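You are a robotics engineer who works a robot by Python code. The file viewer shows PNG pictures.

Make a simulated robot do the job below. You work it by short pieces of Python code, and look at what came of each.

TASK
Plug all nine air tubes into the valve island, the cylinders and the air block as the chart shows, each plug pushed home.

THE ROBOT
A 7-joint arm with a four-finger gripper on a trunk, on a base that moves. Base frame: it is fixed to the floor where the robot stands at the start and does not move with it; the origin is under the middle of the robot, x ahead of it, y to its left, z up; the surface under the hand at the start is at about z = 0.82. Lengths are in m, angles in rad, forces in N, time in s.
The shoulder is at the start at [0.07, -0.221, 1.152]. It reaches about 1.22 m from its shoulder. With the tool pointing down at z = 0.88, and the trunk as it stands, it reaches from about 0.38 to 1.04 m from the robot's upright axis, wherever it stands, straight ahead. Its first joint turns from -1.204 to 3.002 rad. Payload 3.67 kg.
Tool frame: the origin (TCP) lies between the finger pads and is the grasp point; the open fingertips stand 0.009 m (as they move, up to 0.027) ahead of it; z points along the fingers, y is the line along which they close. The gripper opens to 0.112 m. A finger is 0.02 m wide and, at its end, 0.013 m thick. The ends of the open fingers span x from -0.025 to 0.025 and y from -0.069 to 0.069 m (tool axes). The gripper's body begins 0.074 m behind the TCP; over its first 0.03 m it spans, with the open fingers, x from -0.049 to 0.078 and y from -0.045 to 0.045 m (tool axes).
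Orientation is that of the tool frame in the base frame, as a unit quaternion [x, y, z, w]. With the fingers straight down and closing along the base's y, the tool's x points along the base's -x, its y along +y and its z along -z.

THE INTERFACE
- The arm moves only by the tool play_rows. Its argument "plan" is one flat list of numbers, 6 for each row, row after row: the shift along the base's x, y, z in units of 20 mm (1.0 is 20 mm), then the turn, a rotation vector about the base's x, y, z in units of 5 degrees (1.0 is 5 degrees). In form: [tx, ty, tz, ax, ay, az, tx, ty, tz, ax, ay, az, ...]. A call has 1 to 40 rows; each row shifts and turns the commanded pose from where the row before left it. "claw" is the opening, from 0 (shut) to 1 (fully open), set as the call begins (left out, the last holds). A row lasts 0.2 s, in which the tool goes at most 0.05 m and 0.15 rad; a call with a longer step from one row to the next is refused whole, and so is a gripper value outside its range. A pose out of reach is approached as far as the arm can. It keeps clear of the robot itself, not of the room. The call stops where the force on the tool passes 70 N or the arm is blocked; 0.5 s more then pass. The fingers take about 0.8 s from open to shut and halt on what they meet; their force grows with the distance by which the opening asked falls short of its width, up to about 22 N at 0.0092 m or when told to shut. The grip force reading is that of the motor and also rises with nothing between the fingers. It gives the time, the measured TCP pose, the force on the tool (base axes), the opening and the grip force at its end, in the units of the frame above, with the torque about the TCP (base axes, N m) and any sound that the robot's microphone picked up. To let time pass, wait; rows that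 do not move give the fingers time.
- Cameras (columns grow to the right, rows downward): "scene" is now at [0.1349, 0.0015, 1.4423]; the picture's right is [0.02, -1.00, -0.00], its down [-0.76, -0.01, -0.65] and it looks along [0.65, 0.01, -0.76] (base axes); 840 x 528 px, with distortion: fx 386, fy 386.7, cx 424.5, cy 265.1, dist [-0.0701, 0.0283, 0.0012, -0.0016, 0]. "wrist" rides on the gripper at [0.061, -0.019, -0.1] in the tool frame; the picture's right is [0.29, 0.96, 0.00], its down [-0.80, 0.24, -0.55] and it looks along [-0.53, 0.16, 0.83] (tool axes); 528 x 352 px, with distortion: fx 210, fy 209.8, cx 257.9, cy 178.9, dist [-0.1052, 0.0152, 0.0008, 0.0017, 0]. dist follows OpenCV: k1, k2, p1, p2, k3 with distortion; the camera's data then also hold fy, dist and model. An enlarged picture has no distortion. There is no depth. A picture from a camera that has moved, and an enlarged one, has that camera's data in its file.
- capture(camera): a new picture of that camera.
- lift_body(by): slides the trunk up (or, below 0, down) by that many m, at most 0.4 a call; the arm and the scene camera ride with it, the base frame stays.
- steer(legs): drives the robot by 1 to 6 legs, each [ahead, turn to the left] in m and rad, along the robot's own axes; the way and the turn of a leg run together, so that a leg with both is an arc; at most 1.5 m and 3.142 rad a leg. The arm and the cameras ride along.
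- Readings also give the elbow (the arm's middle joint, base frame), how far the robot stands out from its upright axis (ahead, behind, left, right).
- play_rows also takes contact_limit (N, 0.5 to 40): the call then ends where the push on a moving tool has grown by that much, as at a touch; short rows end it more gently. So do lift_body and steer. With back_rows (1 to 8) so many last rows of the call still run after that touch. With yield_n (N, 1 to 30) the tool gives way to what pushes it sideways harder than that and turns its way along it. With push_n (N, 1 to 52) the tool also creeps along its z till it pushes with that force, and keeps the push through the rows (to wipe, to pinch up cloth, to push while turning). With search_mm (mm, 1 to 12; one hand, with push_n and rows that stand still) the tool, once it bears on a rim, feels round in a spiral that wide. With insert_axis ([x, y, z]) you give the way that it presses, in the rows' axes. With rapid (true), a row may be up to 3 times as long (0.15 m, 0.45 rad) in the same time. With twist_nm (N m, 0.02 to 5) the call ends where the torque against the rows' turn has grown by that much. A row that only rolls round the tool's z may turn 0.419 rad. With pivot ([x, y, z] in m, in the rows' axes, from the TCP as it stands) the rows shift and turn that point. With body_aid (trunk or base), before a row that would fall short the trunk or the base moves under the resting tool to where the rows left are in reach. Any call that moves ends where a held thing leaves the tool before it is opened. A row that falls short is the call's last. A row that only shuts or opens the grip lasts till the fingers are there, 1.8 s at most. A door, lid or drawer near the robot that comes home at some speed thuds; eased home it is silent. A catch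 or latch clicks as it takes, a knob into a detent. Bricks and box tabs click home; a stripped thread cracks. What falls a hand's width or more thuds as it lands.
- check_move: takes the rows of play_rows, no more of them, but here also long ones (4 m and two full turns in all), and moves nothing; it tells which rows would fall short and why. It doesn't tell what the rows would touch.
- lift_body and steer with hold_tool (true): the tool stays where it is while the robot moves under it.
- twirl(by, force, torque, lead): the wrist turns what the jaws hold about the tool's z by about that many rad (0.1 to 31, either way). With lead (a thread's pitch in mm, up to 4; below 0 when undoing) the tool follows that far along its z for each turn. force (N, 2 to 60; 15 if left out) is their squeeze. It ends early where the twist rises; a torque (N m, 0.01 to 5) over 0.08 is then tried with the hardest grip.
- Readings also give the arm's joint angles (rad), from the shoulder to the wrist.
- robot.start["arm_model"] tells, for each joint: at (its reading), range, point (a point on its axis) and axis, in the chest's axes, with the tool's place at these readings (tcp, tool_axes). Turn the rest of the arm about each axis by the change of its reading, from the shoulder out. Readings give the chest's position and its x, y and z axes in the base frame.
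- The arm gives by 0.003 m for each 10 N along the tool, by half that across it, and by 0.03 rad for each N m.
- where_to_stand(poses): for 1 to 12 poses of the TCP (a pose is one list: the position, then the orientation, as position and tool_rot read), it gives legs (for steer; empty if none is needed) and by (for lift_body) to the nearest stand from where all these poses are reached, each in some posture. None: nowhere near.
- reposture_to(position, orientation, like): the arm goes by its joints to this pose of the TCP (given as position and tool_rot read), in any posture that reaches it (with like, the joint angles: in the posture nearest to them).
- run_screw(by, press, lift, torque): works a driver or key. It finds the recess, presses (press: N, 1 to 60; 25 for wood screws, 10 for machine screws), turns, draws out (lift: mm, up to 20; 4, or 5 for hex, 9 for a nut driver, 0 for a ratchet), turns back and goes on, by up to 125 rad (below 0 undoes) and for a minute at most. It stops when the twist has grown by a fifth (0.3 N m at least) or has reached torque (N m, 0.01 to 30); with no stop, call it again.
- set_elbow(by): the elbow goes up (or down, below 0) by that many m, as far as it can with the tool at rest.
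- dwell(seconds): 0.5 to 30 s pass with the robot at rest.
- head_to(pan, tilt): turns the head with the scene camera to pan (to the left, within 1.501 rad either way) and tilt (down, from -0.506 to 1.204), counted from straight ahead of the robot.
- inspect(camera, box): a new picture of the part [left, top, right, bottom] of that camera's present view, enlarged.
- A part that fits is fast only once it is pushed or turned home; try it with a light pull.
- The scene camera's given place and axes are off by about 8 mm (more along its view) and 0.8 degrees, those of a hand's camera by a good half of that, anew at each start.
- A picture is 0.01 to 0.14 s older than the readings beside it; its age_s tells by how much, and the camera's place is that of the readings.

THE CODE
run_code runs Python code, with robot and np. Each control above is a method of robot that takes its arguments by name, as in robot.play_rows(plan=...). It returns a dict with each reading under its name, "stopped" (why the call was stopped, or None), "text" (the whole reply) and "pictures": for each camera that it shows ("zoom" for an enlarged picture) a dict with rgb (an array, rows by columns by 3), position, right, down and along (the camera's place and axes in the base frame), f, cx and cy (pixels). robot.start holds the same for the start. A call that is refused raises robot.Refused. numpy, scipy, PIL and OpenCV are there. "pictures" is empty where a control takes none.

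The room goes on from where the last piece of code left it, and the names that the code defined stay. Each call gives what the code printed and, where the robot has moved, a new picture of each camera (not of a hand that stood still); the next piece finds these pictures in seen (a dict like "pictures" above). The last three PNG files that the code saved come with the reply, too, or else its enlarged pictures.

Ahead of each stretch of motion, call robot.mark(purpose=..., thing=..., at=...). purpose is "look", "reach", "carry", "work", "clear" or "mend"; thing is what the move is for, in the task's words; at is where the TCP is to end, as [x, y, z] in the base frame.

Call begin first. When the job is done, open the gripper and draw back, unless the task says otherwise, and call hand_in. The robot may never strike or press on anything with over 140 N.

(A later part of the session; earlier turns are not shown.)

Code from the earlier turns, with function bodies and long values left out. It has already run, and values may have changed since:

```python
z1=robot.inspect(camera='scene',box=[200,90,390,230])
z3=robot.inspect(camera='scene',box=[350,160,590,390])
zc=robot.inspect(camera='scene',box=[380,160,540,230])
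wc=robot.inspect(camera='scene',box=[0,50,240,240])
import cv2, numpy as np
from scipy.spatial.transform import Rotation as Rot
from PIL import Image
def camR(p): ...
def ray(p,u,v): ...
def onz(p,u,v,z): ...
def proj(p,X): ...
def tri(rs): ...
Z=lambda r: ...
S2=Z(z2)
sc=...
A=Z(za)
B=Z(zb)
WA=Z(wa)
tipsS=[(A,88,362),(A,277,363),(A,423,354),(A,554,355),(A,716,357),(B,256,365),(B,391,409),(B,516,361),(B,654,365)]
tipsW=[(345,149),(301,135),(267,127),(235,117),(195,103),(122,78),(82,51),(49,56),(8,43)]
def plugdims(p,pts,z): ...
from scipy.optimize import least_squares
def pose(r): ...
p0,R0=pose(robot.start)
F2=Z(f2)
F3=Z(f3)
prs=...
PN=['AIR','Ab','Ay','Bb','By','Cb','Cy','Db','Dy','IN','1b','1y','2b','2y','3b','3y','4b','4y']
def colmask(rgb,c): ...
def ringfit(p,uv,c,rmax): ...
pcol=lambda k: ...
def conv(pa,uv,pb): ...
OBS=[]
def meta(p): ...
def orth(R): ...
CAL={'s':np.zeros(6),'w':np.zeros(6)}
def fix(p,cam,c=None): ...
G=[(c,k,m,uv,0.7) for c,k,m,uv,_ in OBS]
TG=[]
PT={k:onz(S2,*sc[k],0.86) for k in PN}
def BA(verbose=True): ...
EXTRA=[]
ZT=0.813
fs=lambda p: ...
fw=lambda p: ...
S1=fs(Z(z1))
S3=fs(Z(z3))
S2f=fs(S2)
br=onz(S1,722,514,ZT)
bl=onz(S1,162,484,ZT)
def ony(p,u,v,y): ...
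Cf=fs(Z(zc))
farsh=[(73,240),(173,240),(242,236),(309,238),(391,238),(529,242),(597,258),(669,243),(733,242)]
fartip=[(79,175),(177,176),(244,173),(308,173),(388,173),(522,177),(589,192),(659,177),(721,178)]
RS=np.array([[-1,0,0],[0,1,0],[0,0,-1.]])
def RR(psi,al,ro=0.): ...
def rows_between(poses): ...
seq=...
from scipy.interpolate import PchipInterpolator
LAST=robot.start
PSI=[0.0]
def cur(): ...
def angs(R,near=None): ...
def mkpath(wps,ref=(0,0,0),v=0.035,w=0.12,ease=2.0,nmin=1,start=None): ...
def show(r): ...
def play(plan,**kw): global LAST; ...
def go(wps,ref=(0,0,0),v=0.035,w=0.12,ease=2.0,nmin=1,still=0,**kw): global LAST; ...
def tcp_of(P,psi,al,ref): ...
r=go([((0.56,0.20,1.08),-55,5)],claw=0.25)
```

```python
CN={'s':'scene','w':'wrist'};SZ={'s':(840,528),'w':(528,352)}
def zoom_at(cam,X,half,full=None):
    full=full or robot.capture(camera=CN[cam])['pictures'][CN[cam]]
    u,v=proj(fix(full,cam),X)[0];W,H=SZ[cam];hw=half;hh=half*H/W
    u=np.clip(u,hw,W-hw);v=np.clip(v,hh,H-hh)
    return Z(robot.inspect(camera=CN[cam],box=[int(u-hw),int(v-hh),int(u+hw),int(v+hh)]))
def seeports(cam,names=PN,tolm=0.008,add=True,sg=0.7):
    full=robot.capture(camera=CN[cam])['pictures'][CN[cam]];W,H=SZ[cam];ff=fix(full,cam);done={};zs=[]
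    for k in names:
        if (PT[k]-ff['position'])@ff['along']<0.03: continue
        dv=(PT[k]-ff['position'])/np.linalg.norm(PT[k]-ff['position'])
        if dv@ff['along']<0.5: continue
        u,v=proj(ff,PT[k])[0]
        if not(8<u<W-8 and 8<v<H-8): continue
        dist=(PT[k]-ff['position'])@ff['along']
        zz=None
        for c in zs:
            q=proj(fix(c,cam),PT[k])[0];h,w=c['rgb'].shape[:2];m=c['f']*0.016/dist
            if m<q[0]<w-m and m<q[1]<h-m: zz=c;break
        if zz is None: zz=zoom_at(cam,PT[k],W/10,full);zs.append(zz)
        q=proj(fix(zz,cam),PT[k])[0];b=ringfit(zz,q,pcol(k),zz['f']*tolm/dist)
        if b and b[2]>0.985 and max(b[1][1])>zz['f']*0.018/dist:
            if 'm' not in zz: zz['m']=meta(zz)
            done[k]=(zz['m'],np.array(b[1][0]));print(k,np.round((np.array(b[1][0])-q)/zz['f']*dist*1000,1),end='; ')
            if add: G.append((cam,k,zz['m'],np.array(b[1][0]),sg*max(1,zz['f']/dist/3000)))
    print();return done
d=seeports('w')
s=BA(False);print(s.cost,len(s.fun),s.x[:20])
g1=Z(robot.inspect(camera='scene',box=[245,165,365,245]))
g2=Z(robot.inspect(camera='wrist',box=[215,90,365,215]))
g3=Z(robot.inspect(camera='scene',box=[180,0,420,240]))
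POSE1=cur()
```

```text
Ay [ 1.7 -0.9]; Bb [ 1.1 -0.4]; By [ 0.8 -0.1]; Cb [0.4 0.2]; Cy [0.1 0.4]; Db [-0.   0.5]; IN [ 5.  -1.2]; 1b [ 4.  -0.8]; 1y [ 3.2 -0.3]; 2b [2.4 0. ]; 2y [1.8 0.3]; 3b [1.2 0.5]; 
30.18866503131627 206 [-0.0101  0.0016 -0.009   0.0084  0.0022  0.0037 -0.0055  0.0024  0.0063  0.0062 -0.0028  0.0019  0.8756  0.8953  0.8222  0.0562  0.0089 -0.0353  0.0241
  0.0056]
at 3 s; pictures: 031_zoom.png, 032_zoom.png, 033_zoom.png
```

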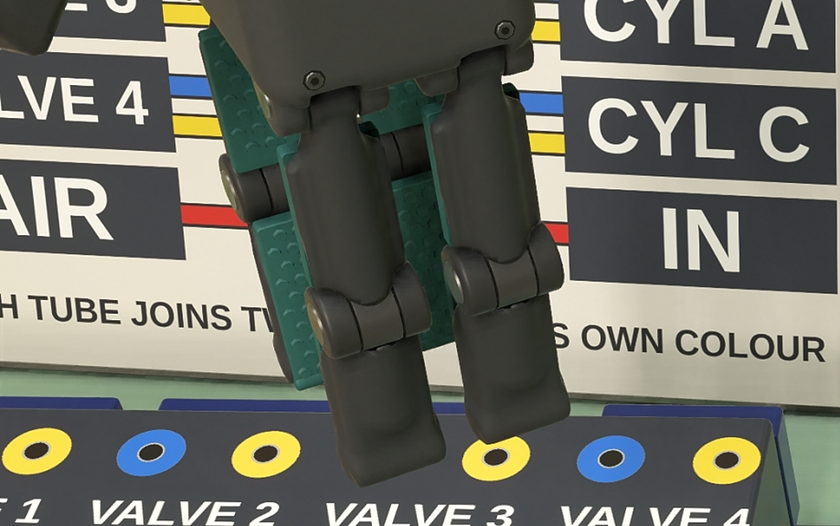

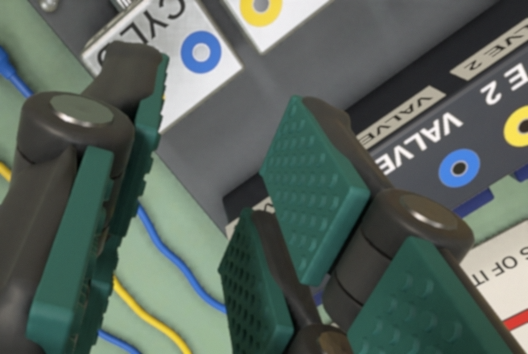

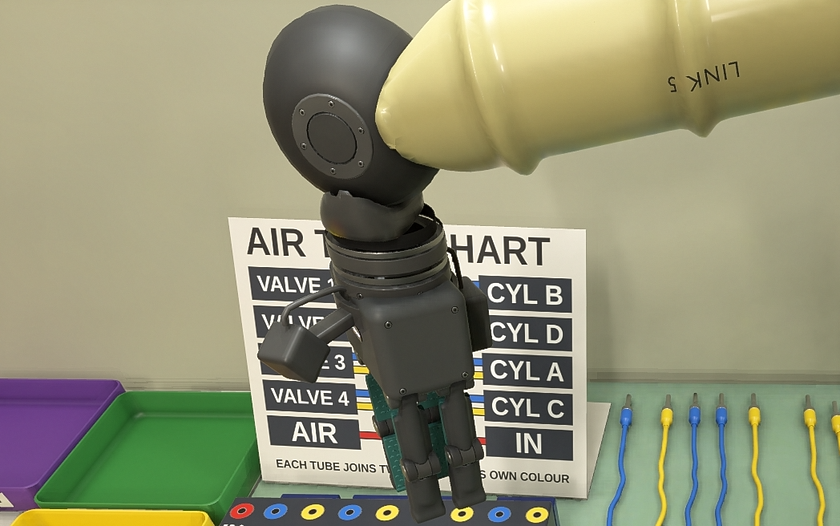

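```python
r=go([((0.72,0.07,1.0),-118,28)])
d=seeports('w')
s=BA(False);print(s.cost,len(s.fun),s.x[:20])
POSE2=cur()
g4=Z(robot.inspect(camera='scene',box=[320,110,480,260]))
```

```text
t 5.3 stop None p [0.7206 0.0699 1.0008] ang [-117.8   28. ] F [-0.5, -0.8, 1.0] T [0.04, 0.0, 0.05] open 0.0282 gf 0.1 q [2.004, 0.517, 1.134, 1.916, 1.742, 0.78, 0.251]
    joints allow a turn about the tool's z of: [3.491, -3.142]
    err mm [ 0.6 -0.1  0.8]
Cy [ 0.6 -4.6]; Db [ 0.9 -4.4]; Dy [ 1.  -4.2]; 4b [ 1.2 -4.7]; 4y [ 1.2 -4.5]; 
38.95584174638938 216 [-0.007  -0.0028 -0.0139  0.0091 -0.0025 -0.0025 -0.0047  0.0056  0.0009  0.0076 -0.0002 -0.0054  0.8804  0.9002  0.8276  0.0585  0.0048 -0.0401  0.0244
  0.0057]
at 5 s; pictures: scene, wrist, 039_zoom.png, 040_zoom.png, 041_zoom.png
```

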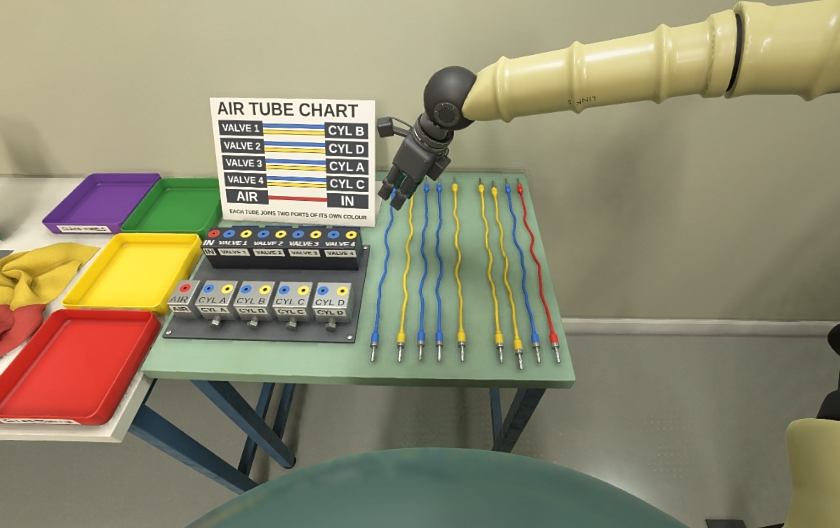

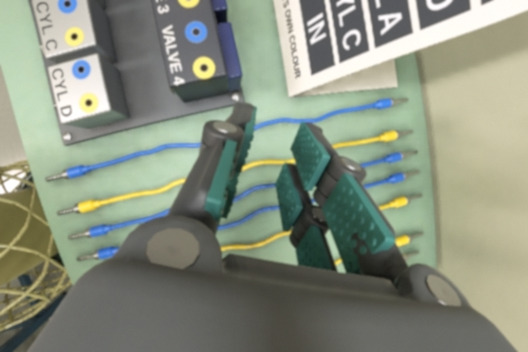

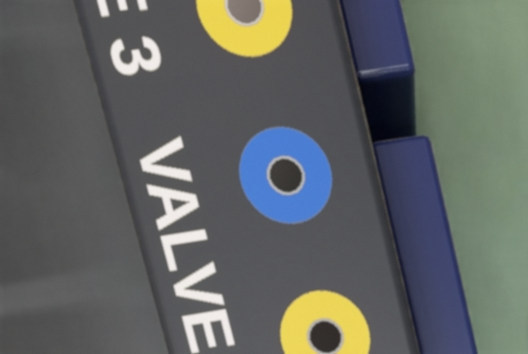

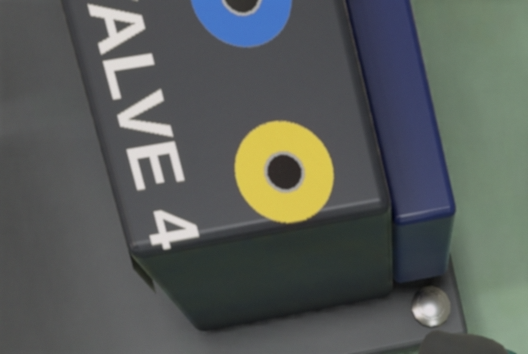

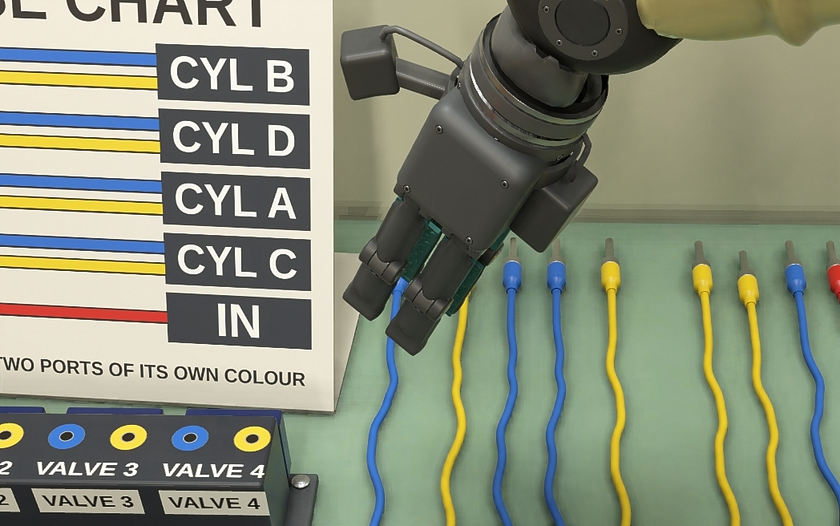

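```python
h1=Z(robot.inspect(camera='wrist',box=[345,88,433,147]))
h2=Z(robot.inspect(camera='wrist',box=[30,158,118,217]))
h3=Z(robot.inspect(camera='wrist',box=[270,30,440,143]))
print(meta(h1),meta(h2))
```

```text
{'position': array([0.7079, 0.0861, 1.1168]), 'right': array([ 0.966 , -0.2214,  0.134 ]), 'down': array([-0.2372, -0.9645,  0.1165]), 'along': array([ 0.1034, -0.1443, -0.9841]), 'f': 1068.4, 'cx': -451.8, 'cy': 515.7, 'age_s': 0.045} {'position': array([0.7079, 0.0861, 1.1168]), 'right': array([ 0.966 , -0.2214,  0.134 ]), 'down': array([-0.2372, -0.9645,  0.1165]), 'along': array([ 0.1034, -0.1443, -0.9841]), 'f': 952.1, 'cx': 1197.0, 'cy': 133.1, 'age_s': 0.045}
at 5 s; pictures: 043_zoom.png, 044_zoom.png, 045_zoom.png
```

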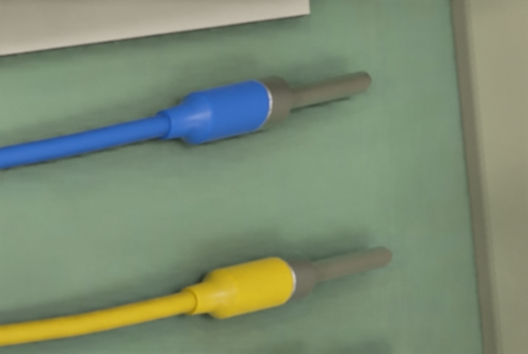

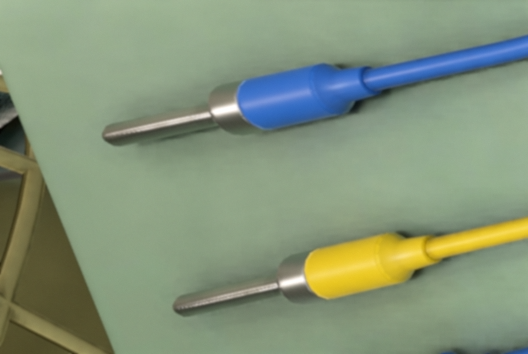

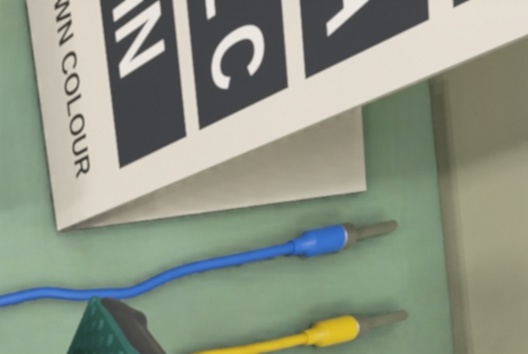

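```python
G=[g for g in G if not g[1].startswith('nt')]
tipsS=[(A,89,354),(A,277,355),(A,423,346),(A,554,347),(A,716,349),(B,255,357),(B,390,401),(B,515,353),(B,653,357)]
mA,mB,mWA,mC,mh1,mh2,mh3,mS1=map(meta,(A,B,WA,Z(zc),h1,h2,h3,Z(z1)))
for i,(s_,w) in enumerate(zip(tipsS,tipsW)):
    G.append(('s','nt%d'%i,mA if s_[0] is A else mB,np.array(s_[1:],float),2.0));G.append(('w','nt%d'%i,mWA,np.array(w,float)+[0.5,3],1.5))
G+=[('w','nt0',mh2,np.array([114,134.]),2.),('w','nt1',mh2,np.array([186,305.]),2.),
    ('w','ft0',mh1,np.array([361,81.]),2.),('w','ft1',mh1,np.array([382,257.]),2.),
    ('s','ft0',mC,np.array([79,179.]),1.5),('s','ft1',mC,np.array([177,180.]),1.5),
    ('w','chb',mh3,np.array([58,230.]),1.5),('s','chb',mS1,np.array([722,514.]),2.),('w','chf',mh3,np.array([366,190.]),1.5),('s','chf',mS1,np.array([762,350.]),2.)]
PT.update(ft0=np.array([.98,.104,.825]),ft1=np.array([.98,.053,.825]),chb=np.array([.8,.14,.82]),chf=np.array([.98,.13,.82]))
# tool-fixed free points
TP={'sc0':np.array([.02,-.045,-.12]),'sc1':np.array([-.02,-.045,-.12]),'sc2':np.array([.02,-.045,-.08]),'sc3':np.array([-.02,-.045,-.08])}
TO=[]
for m,P_,pts,sg in((meta(Z(wc)),(p0,R0),[(234,116),(314,62),(328,252),(394,193)],1.2),(meta(g3),POSE1,[(387,324),(453,311),(402,391),(469,375)],1.0),(meta(g4),POSE2,[(439,129),(505,184),(407,189),(469,240)],1.0),(meta(g1),POSE1,[None,None,(315,79),(505,30)],2.)):
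    for i,q in enumerate(pts):
        if q: TO.append(('s','sc%d'%i,m,np.array(q,float),P_,sg))
for i,(a,b) in enumerate(prs):
    TP['pad%d'%i]=np.array([[.0245,.0055,-.0055,-.0245][i%4],.056,.008 if i<4 else -.036])
    TO.append(('s','pad%d'%i,meta(F2),np.array(a,float),(p0,R0),4.));TO.append(('w','pad%d'%i,meta(F3),np.array(b,float),(p0,R0),3.))
ZZ=np.array([.875,.895,.825]);VIEW={}
def vkey(m): return tuple(np.round(m['position'],4))
from scipy.sparse import lil_matrix
def BA(verbose=True):
    global ZZ
    names=sorted({g[1] for g in G});tn=sorted(TP);views=sorted({vkey(g[2]) for g in G if g[0]=='w'})
    n1=15+3*len(names);n2=n1+3*len(tn);ix={n:i for i,n in enumerate(names)};it={n:i for i,n in enumerate(tn)};iv={v:i for i,v in enumerate(views)}
    x0=np.r_[CAL['s'],CAL['w'],ZZ,np.concatenate([PT[n] for n in names]),np.concatenate([TP[n] for n in tn]),np.concatenate([VIEW.get(v,np.zeros(6)) for v in views])]
    def prep(L):
        o=np.array([g[2]['position'] for g in L]);R=np.array([orth(camR(g[2])) for g in L]);n=np.array([ray(dict(g[2],position=np.zeros(3),right=[1,0,0],down=[0,1,0],along=[0,0,1]),*g[3])[1] for g in L])
        return o,R,n[:,:2]/n[:,2:],np.array([g[2]['f']/g[-1] for g in L]),np.array([g[0]=='w' for g in L])
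    gp,tp=prep(G),prep(TO);gi=[ix[g[1]] for g in G];gv=np.array([iv.get(vkey(g[2]),0) for g in G]);ti=[it[g[1]] for g in TO]
    tP=np.array([g[4][0] for g in TO]);tR=np.array([g[4][1] for g in TO])
    def rp(pre,X,c):
        o,R,n,wt,isw=pre;q=np.einsum('nji,nj->ni',R,X-o)-c[:,:3];q=Rot.from_rotvec(-c[:,3:]).apply(q);return ((q[:,:2]/q[:,2:]-n)*wt[:,None]).ravel()
    def res(x):
        cs,cw=x[:6],x[6:12];P=x[15:n1].reshape(-1,3);T=x[n1:n2].reshape(-1,3);V=x[n2:].reshape(-1,6)
        r=[cs/[.008,.008,.012,.014,.014,.014],cw/[.005,.005,.007,.008,.008,.008],(V/[.0004,.0004,.0004,.0015,.0015,.0015]).ravel()]
        r.append(rp(gp,P[gi],np.where(gp[4][:,None],cw+V[gv],cs)))
        r.append(rp(tp,tP+np.einsum('nij,nj->ni',tR,T[ti]),np.where(tp[4][:,None],cw,cs))*0.7)
        e=[]
        for n in names:
            if n in PN[:9]: e.append((P[ix[n],2]-x[12])/0.0002)
            elif n in PN[9:]: e.append((P[ix[n],2]-x[13])/0.0002)
            elif n[:2] in('nt','ft'): e.append((P[ix[n],2]-x[14])/0.0005)
        t=lambda n:T[it[n]]
        for i in range(8):
            e+=[(t('pad%d'%i)[0]-[.0245,.0055,-.0055,-.0245][i%4])/0.001,(t('pad%d'%i)[1]-.0565)/0.001,(t('pad%d'%i)[2]-t('pad%d'%(i//4*4+(i+1)%4))[2])/0.0005]
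        e.append((t('pad0')[2]-0.0075)/0.002)
        for a,b in(('sc0','sc1'),('sc2','sc3')): e+=list((t(a)-t(b)*[-1,1,1])/0.0005)
        for f_ in EXTRA: e+=f_({n:P[ix[n]] for n in names},x[12:15])
        return np.concatenate(r+[np.array(e)])
    s=least_squares(res,x0,x_scale=0.001,loss='soft_l1',f_scale=2.)
    x=s.x;CAL['s']=x[:6];CAL['w']=x[6:12];ZZ=x[12:15]
    for n in names: PT[n]=x[15:n1].reshape(-1,3)[ix[n]]
    for n in tn: TP[n]=x[n1:n2].reshape(-1,3)[it[n]]
    for v in views: VIEW[v]=x[n2:].reshape(-1,6)[iv[v]]
    sd=np.sqrt(np.diag(np.linalg.pinv(s.jac.T@s.jac)))
    print('cost',round(s.cost,1),'n',len(s.fun)-len(x),'\ns',x[:6],sd[:6],'\nw',x[6:12],sd[6:12],'\nz',x[12:15],sd[12:15])
    if verbose:
        for n in names: print(n,PT[n],sd[15:n1].reshape(-1,3)[ix[n]])
        for n in tn: print(n,TP[n])
        for v in views: print(v,VIEW[v])
    return s
s=BA()
```

```text
cost 32.1 n 148 
s [-0.0049 -0.0003 -0.0092  0.011  -0.0066 -0.0012] [0.0012 0.0013 0.0015 0.0017 0.002  0.0021] 
w [-0.006   0.004   0.0027  0.0052  0.0012 -0.0042] [0.0008 0.0009 0.0016 0.0019 0.0019 0.0024] 
z [0.879  0.899  0.8274] [0.0018 0.0018 0.002 ]
1b [0.6963 0.4312 0.899 ] [0.0013 0.0009 0.0018]
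1y [0.6963 0.3942 0.899 ] [0.0012 0.0009 0.0018]
2b [0.6962 0.3572 0.899 ] [0.0012 0.0008 0.0018]
2y [0.6962 0.3203 0.899 ] [0.0011 0.0008 0.0018]
3b [0.6962 0.2834 0.899 ] [0.0011 0.0007 0.0018]
3y [0.6963 0.2464 0.899 ] [0.0011 0.0007 0.0018]
4b [0.6963 0.2095 0.899 ] [0.0011 0.0007 0.0018]
4y [0.6963 0.1726 0.899 ] [0.0011 0.0006 0.0018]
AIR [0.5665 0.479  0.879 ] [0.0012 0.001  0.0019]
Ab [0.5664 0.4315 0.879 ] [0.0011 0.0009 0.0019]
Ay [0.5664 0.3945 0.879 ] [0.001  0.0008 0.0019]
Bb [0.5664 0.3575 0.879 ] [0.001  0.0007 0.0019]
By [0.5664 0.3205 0.879 ] [0.0009 0.0007 0.0018]
Cb [0.5664 0.2835 0.879 ] [0.0009 0.0006 0.0018]
Cy [0.5664 0.2465 0.879 ] [0.0008 0.0005 0.0018]
Db [0.5664 0.2096 0.879 ] [0.0008 0.0005 0.0018]
Dy [0.5664 0.1726 0.879 ] [0.0008 0.0005 0.0018]
IN [0.6964 0.4647 0.899 ] [0.0013 0.001  0.0018]
chb [0.7993 0.1428 0.8264] [0.002  0.0012 0.0035]
chf [0.979  0.1319 0.8247] [0.0074 0.0019 0.0072]
ft0 [0.9903 0.1095 0.8273] [0.0022 0.0013 0.002 ]
ft1 [0.9909 0.0585 0.8273] [0.0022 0.0013 0.002 ]
nt0 [0.4514 0.1092 0.8277] [0.0008 0.0007 0.002 ]
nt1 [0.4523 0.061  0.8275] [0.0008 0.0006 0.002 ]
nt2 [0.4558 0.0238 0.8273] [0.001  0.0008 0.002 ]
nt3 [ 0.4563 -0.0096  0.8273] [0.001  0.0008 0.002 ]
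nt4 [ 0.4564 -0.0508  0.8273] [0.0011 0.0009 0.002 ]
nt5 [ 0.4542 -0.1204  0.8273] [0.0012 0.001  0.002 ]
nt6 [ 0.4425 -0.1534  0.8274] [0.0012 0.0011 0.002 ]
nt7 [ 0.4567 -0.1875  0.8273] [0.0013 0.0012 0.002 ]
nt8 [ 0.4564 -0.2228  0.8273] [0.0013 0.0013 0.002 ]
pad0 [0.0242 0.0566 0.0065]
pad1 [0.0052 0.0562 0.0065]
pad2 [-0.0056  0.0564  0.0065]
pad3 [-0.0247  0.0562  0.0065]
pad4 [ 0.0247  0.0565 -0.038 ]
pad5 [ 0.006   0.0571 -0.038 ]
pad6 [-0.0053  0.0569 -0.038 ]
pad7 [-0.0241  0.0572 -0.038 ]
sc0 [ 0.0191 -0.0415 -0.131 ]
sc1 [-0.0189 -0.0415 -0.1309]
sc2 [ 0.019  -0.0417 -0.0891]
sc3 [-0.0191 -0.0418 -0.089 ]
(np.float64(0.3712), np.float64(0.3025), np.float64(1.2934)) [ 0.0003  0.0001 -0.0007  0.0004  0.0003 -0.0007]
(np.float64(0.5124), np.float64(0.2298), np.float64(1.1845)) [ 0.0006 -0.      0.     -0.0001  0.0015  0.0004]
(np.float64(0.7079), np.float64(0.0861), np.float64(1.1168)) [-0.      0.0003 -0.0001 -0.0008 -0.0001  0.0002]
at 5 s; pictures: none, as the robot has not moved
```

```python
ZT=0.820
def toolplane(p,uv,P_,y):
    o,d=ray(p,*uv);pp,R=P_;o=R.T@(o-pp);d=R.T@d;return o+d*(y-o[1])/d[1]
for uv in((296,97),(260,172),(243,213),(219,266),(362,190),(309,282)): print(toolplane(fw(g2),uv,POSE1,0.0146))
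# plug profile by overlay
PROF=[(-0.030,0.0002),(-0.029,0.0022),(-0.027,0.003),(0,0.003),(0,0.007),(0.006,0.007),(0.0235,0.007),(0.027,0.0043),(0.033,0.004)]
def plugpts(F,a,prof=None,n=24):
    a=np.array(a,float)/np.linalg.norm(a);e1=np.cross(a,[0.3,0.5,0.81]);e1/=np.linalg.norm(e1);e2=np.cross(a,e1);t=np.linspace(0,2*np.pi,n+1)
    return [F-a*s_+r_*(np.outer(np.cos(t),e1)+np.outer(np.sin(t),e2)) for s_,r_ in (prof or PROF)]
def overlay(p,items,sc_=2,name='ov.png',extra=()):
    im=cv2.resize(p['rgb'],None,fx=sc_,fy=sc_,interpolation=cv2.INTER_CUBIC).copy()
    for F,a in items:
        for c in plugpts(np.array(F),a): cv2.polylines(im,[np.round(((proj(p,c)+0.5)*sc_-0.5)*16).astype(np.int32)],False,(255,0,255),1,cv2.LINE_AA,4)
    for c in extra: cv2.polylines(im,[np.round(((proj(p,np.array(c))+0.5)*sc_-0.5)*16).astype(np.int32)],False,(0,255,255),1,cv2.LINE_AA,4)
    Image.fromarray(im).save(name)
vf=lambda p:fix(p,'w',CAL['w']+VIEW.get(vkey(p),0))
overlay(vf(h2),[(PT['nt0']+[0.027,0,0],(-1,0,0)),(PT['nt1']+[0.027,0,0],(-1,0,0))],name='o1.png')
overlay(vf(h1),[(PT['ft0']-[0.027,0,0],(1,0,0)),(PT['ft1']-[0.027,0,0],(1,0,0))],name='o2.png')
print(tri([ray(vf(h3),528,47),ray(vf(h3),528,47.1)])[0] if 0 else '')
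# chart's right edge as a line: intersect the two planes through it
def planeof(p,a,b):
    o,d1=ray(p,*a);_,d2=ray(p,*b);n=np.cross(d1,d2);return n/np.linalg.norm(n)
e=np.cross(planeof(vf(h3),(58,230),(528,48)),planeof(fs(Z(z1)),(722,514),(720,50)));e/=np.linalg.norm(e)*np.sign(e[2]);print('edge dir',e)
```

```text
[0.0227 0.0146 0.0287]
[0.0017 0.0146 0.0316]
[-0.0104  0.0146  0.0311]
[-0.0289  0.0146  0.0323]
[ 0.025   0.0146 -0.0219]
[ 0.0061  0.0146 -0.021 ]

edge dir [0.755  0.0207 0.6554]
at 5 s; pictures: o1.png, o2.png
```

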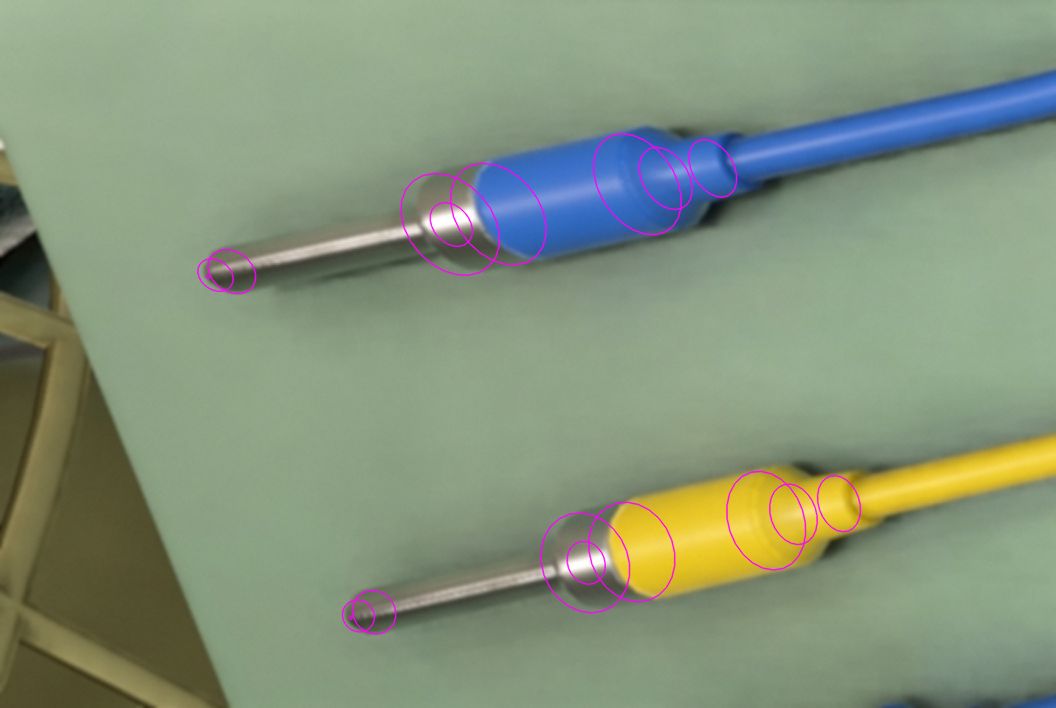

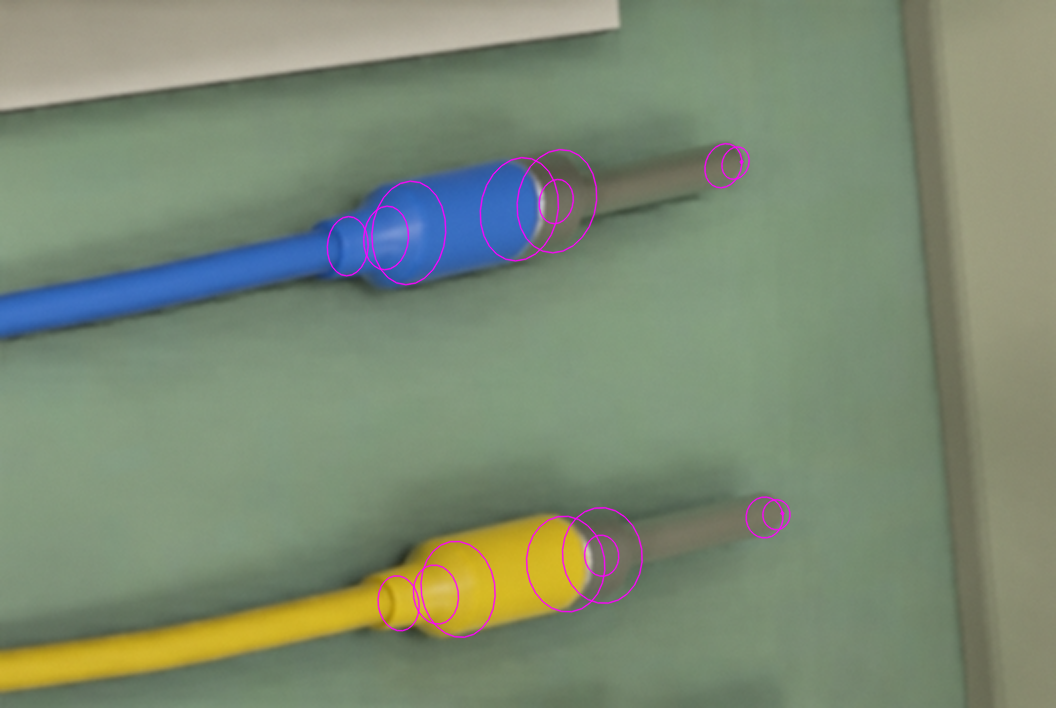

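```python
PROF=[(-0.032,0.0002),(-0.031,0.0022),(-0.029,0.003),(0,0.003),(0,0.007),(0.007,0.007),(0.025,0.007),(0.0285,0.0045),(0.034,0.0042)]
CREF=np.array([-0.0245,0,0.025])
pdir=lambda psi:np.array([-np.cos(np.radians(psi)),-np.sin(np.radians(psi)),0.])
F0=np.array([0.9613,0.1095,0.827]);psi=-164;Gp=F0-[0.0177,0,0];Ct=Gp+0.0022*pdir(psi);Ct[2]=ZT
r=go([((0.87,0.078,0.895),-155,50),(Ct+[0,0,0.022]-0.008*pdir(psi),psi,55)],ref=CREF,claw=0.22)
k1=zoom_at('w',F0,60);k2=zoom_at('s',F0+[-0.03,0,0.03],70)
p,R=cur()
def padbox(p,R,w):
    out=[]
    for sy in(-1,1):
        for xa,xb in((-.0245,-.0055),(.0055,.0245)): out.append([p+R@np.array(q) for q in((xa,sy*w/2,-.02),(xa,sy*w/2,.025),(xb,sy*w/2,.025),(xb,sy*w/2,-.02))])
    return out
overlay(fw(k1),[(F0,(1,0,0))],name='o1.png',extra=padbox(p,R,r['opening']))
overlay(fs(k2),[(F0,(1,0,0))],sc_=1,name='o2.png',extra=padbox(p,R,r['opening']))
```

```text
t 7.9 stop None p [0.9299 0.1058 0.8748] ang [-164.3   55.1] F [-0.3, 0.1, 0.7] T [0.02, 0.0, -0.03] open 0.0249 gf 0.0 q [1.658, 0.316, 1.155, 1.587, 0.567, 0.864, 1.578]
    joints allow a turn about the tool's z of: [2.618, -3.142]
    err mm [-1.9 -0.3 -1.6]
at 8 s; pictures: scene, wrist, o1.png, o2.png
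```

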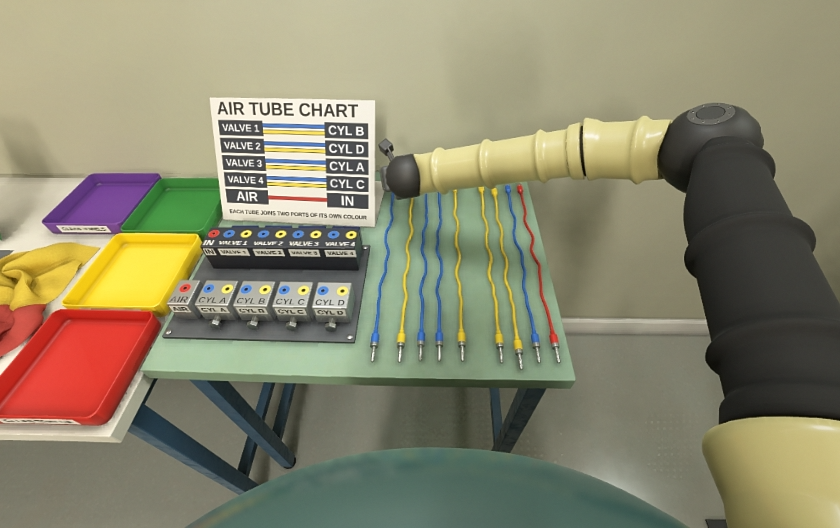

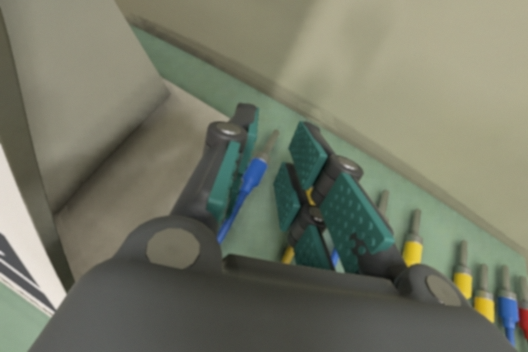

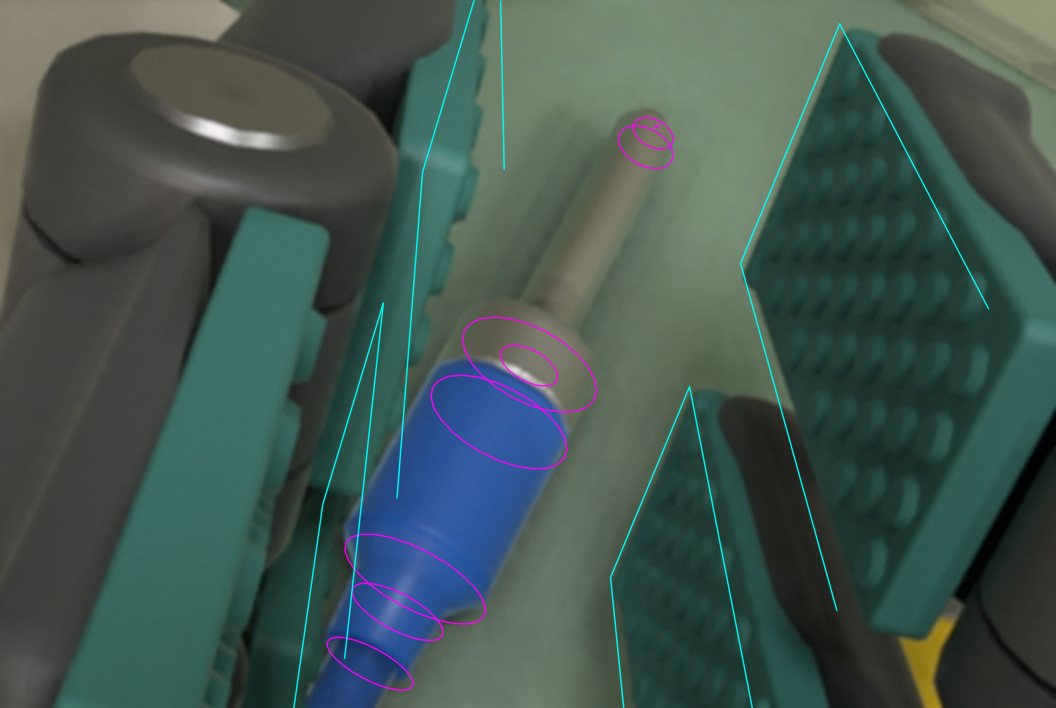

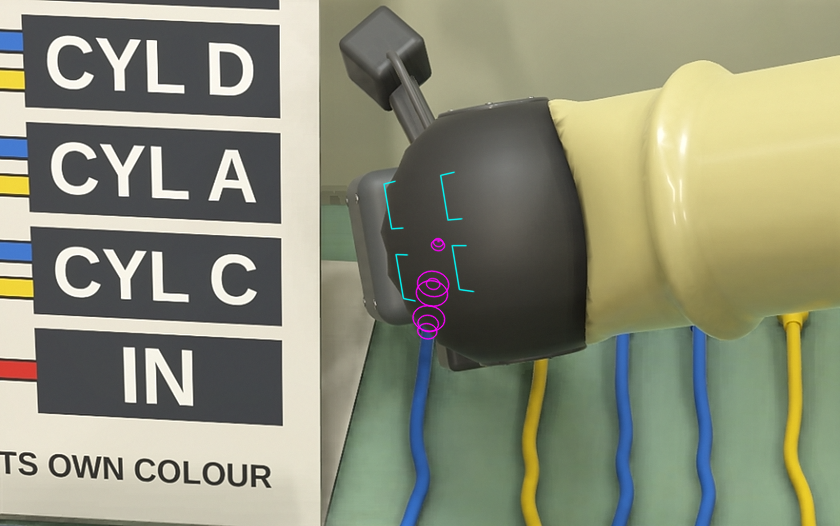

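```python
Ct=Ct+[0.001,0,0]
r=go([(Ct+[0,0,0.008],psi,55),(Ct+[0,0,-0.002],psi,55)],ref=CREF,v=0.004,ease=1,contact_limit=2.5)
p,R=cur();print('C',p+R@CREF,'target',Ct)
k1=zoom_at('w',F0,60)
overlay(fw(k1),[(F0+[0.001,0,0],(1,0,0))],name='o1.png',extra=padbox(p,R,r['opening']))
```

```text
t 10.2 stop stopped in row 8: the force on the tool changed by as much as was asked; the commanded pose now lies on the row's line, as far along as the tool got p [0.9411 0.1101 0.8546] ang [-163.7   55. ] F [1.1, 0.6, 0.8] T [0.04, -0.01, -0.01] open 0.025 gf 0.0 q [1.63, 0.298, 1.15, 1.538, 0.55, 0.829, 1.573]
    joints allow a turn about the tool's z of: [2.618, -3.142] | stopped in row 8: the force on the tool changed by as much as was asked; the commanded pose now lies on the row's line, as far along as the tool got
    err mm [0.6 1.8 2.2]
C [0.9473 0.1119 0.8202] target [0.9467 0.1101 0.82  ]
at 10 s; pictures: scene, wrist, o1.png
```

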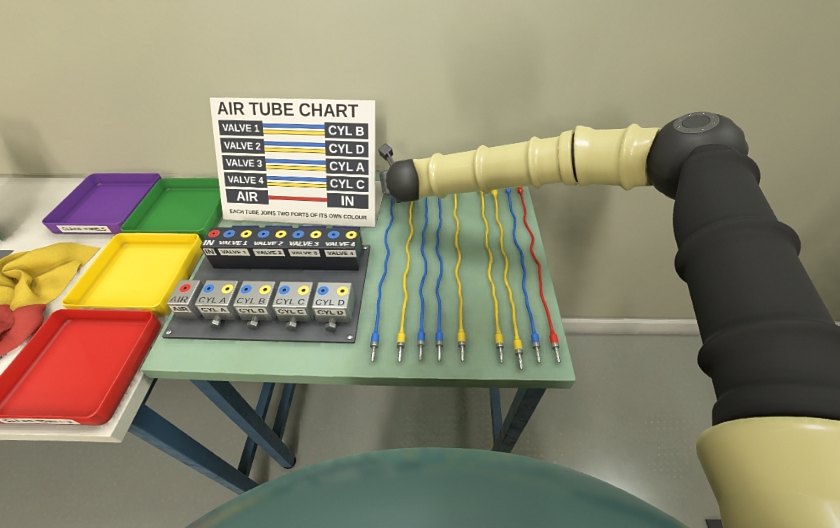

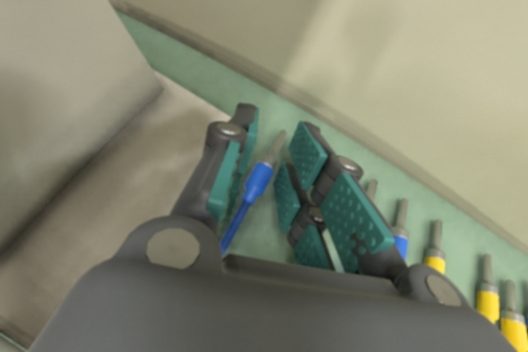

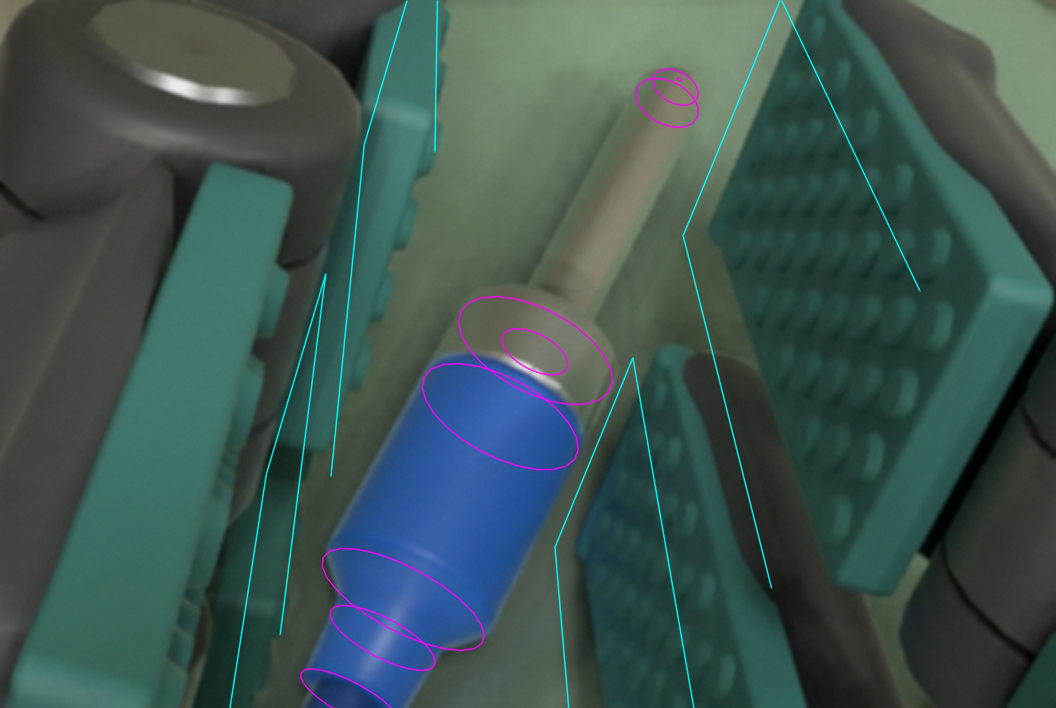

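```python
def camintool(r):
    p,R=pose(r);c=r['pictures']['wrist'];return R.T@(c['position']-p),R.T@orth(camR(c))
print(LAST['pictures'].keys(),camintool(robot.start))
if 'wrist' in LAST['pictures']: print(camintool(LAST),LAST['pictures']['wrist']['position'],k1['position'])
print(robot.capture(camera='wrist')['text'])
r=play([0,0,0,0,0,0]*2,claw=0.0)
k1=zoom_at('w',F0,60);p,R=cur();print('C',p+R@CREF,camintool(r),k1['position'],r['pictures']['wrist']['position'])
overlay(fw(k1),[(Gp+[0.001,0,0]+0.0177*pdir(psi),pdir(psi))],name='o1.png',extra=padbox(p,R,r['opening']))
```

```text
dict_keys([]) (array([ 0.0613, -0.019 , -0.0998]), array([[ 0.2883, -0.796 , -0.5322],
       [ 0.9575,  0.2383,  0.1624],
       [-0.0024, -0.5564,  0.8309]]))
taken
t 11.0 stop None p [0.9412 0.1099 0.8543] ang [-163.6   55. ] F [-0.1, 0.5, -0.5] T [0.04, -0.01, 0.02] open 0.0135 gf 22.2 q [1.63, 0.298, 1.15, 1.538, 0.55, 0.827, 1.573]
    mean force: [-0.02, 0.04, 0.79] | joints allow a turn about the tool's z of: [2.618, -3.142]
Traceback (most recent call last):
  File "code17", line 8, in <module>
    k1=zoom_at('w',F0,60);p,R=cur();print('C',p+R@CREF,camintool(r),k1['position'],r['pictures']['wrist']['position'])
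                                                       ~~~~~~~~~^^^
  File "code17", line 3, in camintool
    p,R=pose(r);c=r['pictures']['wrist'];return R.T@(c['position']-p),R.T@orth(camR(c))
                  ~~~~~~~~~~~~~^^^^^^^^^
KeyError: 'wrist'
at 11 s; pictures: scene, wrist, 059_zoom.png
```

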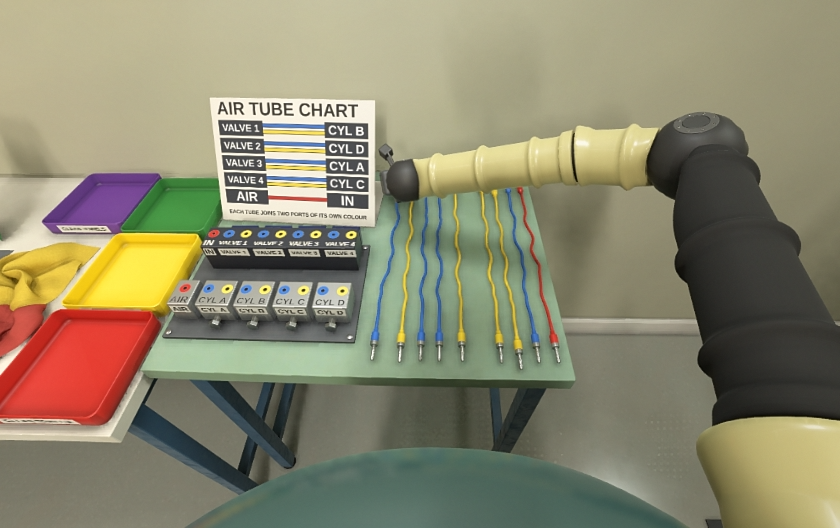

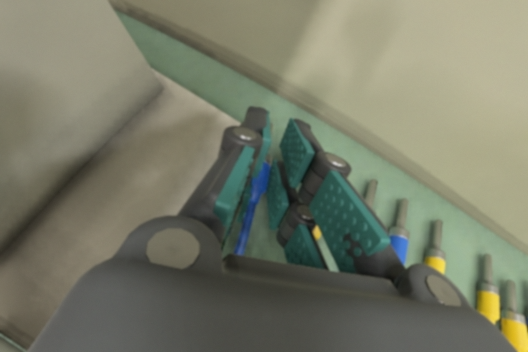

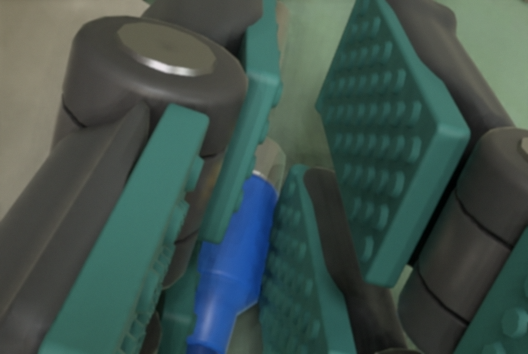

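```python
def lay(phi=55,s=0.0155):
    c,sn=np.cos(np.radians(phi)),np.sin(np.radians(phi));a=np.array([c,0,sn]);v=np.array([sn,0,-c])
    return CREF+0.007*v+s*a,a
FH,AH=lay()
overlay(fw(k1),[(p+R@FH,R@AH)],name='o1.png',extra=padbox(p,R,r['opening']))
robot.mark(purpose='carry',thing='blue tube plug to valve 2 blue port',at=tcp_of(PT['2b']+[0,0,0.018],-20,-35,FH))
r=go([((0.935,0.10,0.865),-162,52),((0.82,0.09,0.96),-135,22),((0.72,0.19,1.0),-85,-15)],ref=FH)
p,R=cur()
k1=zoom_at('w',p+R@FH,60);k2=zoom_at('s',p+R@FH,70)
overlay(fw(k1),[(p+R@FH,R@AH)],name='o2.png')
overlay(fs(k2),[(p+R@FH,R@AH)],name='o3.png',extra=padbox(p,R,r['opening']))
```

```text
t 15.1 stop None p [0.72   0.2078 1.0319] ang [-85.3 -15. ] F [0.3, 0.1, -0.5] T [0.05, -0.05, 0.0] open 0.0135 gf 21.9 q [1.979, -0.021, 1.225, 1.398, 1.951, 1.566, -0.353]
    joints allow a turn about the tool's z of: [3.665, -2.618]
    err mm [ 1.6 -0.4  1.9]
at 15 s; pictures: scene, wrist, o1.png, o2.png, o3.png
```

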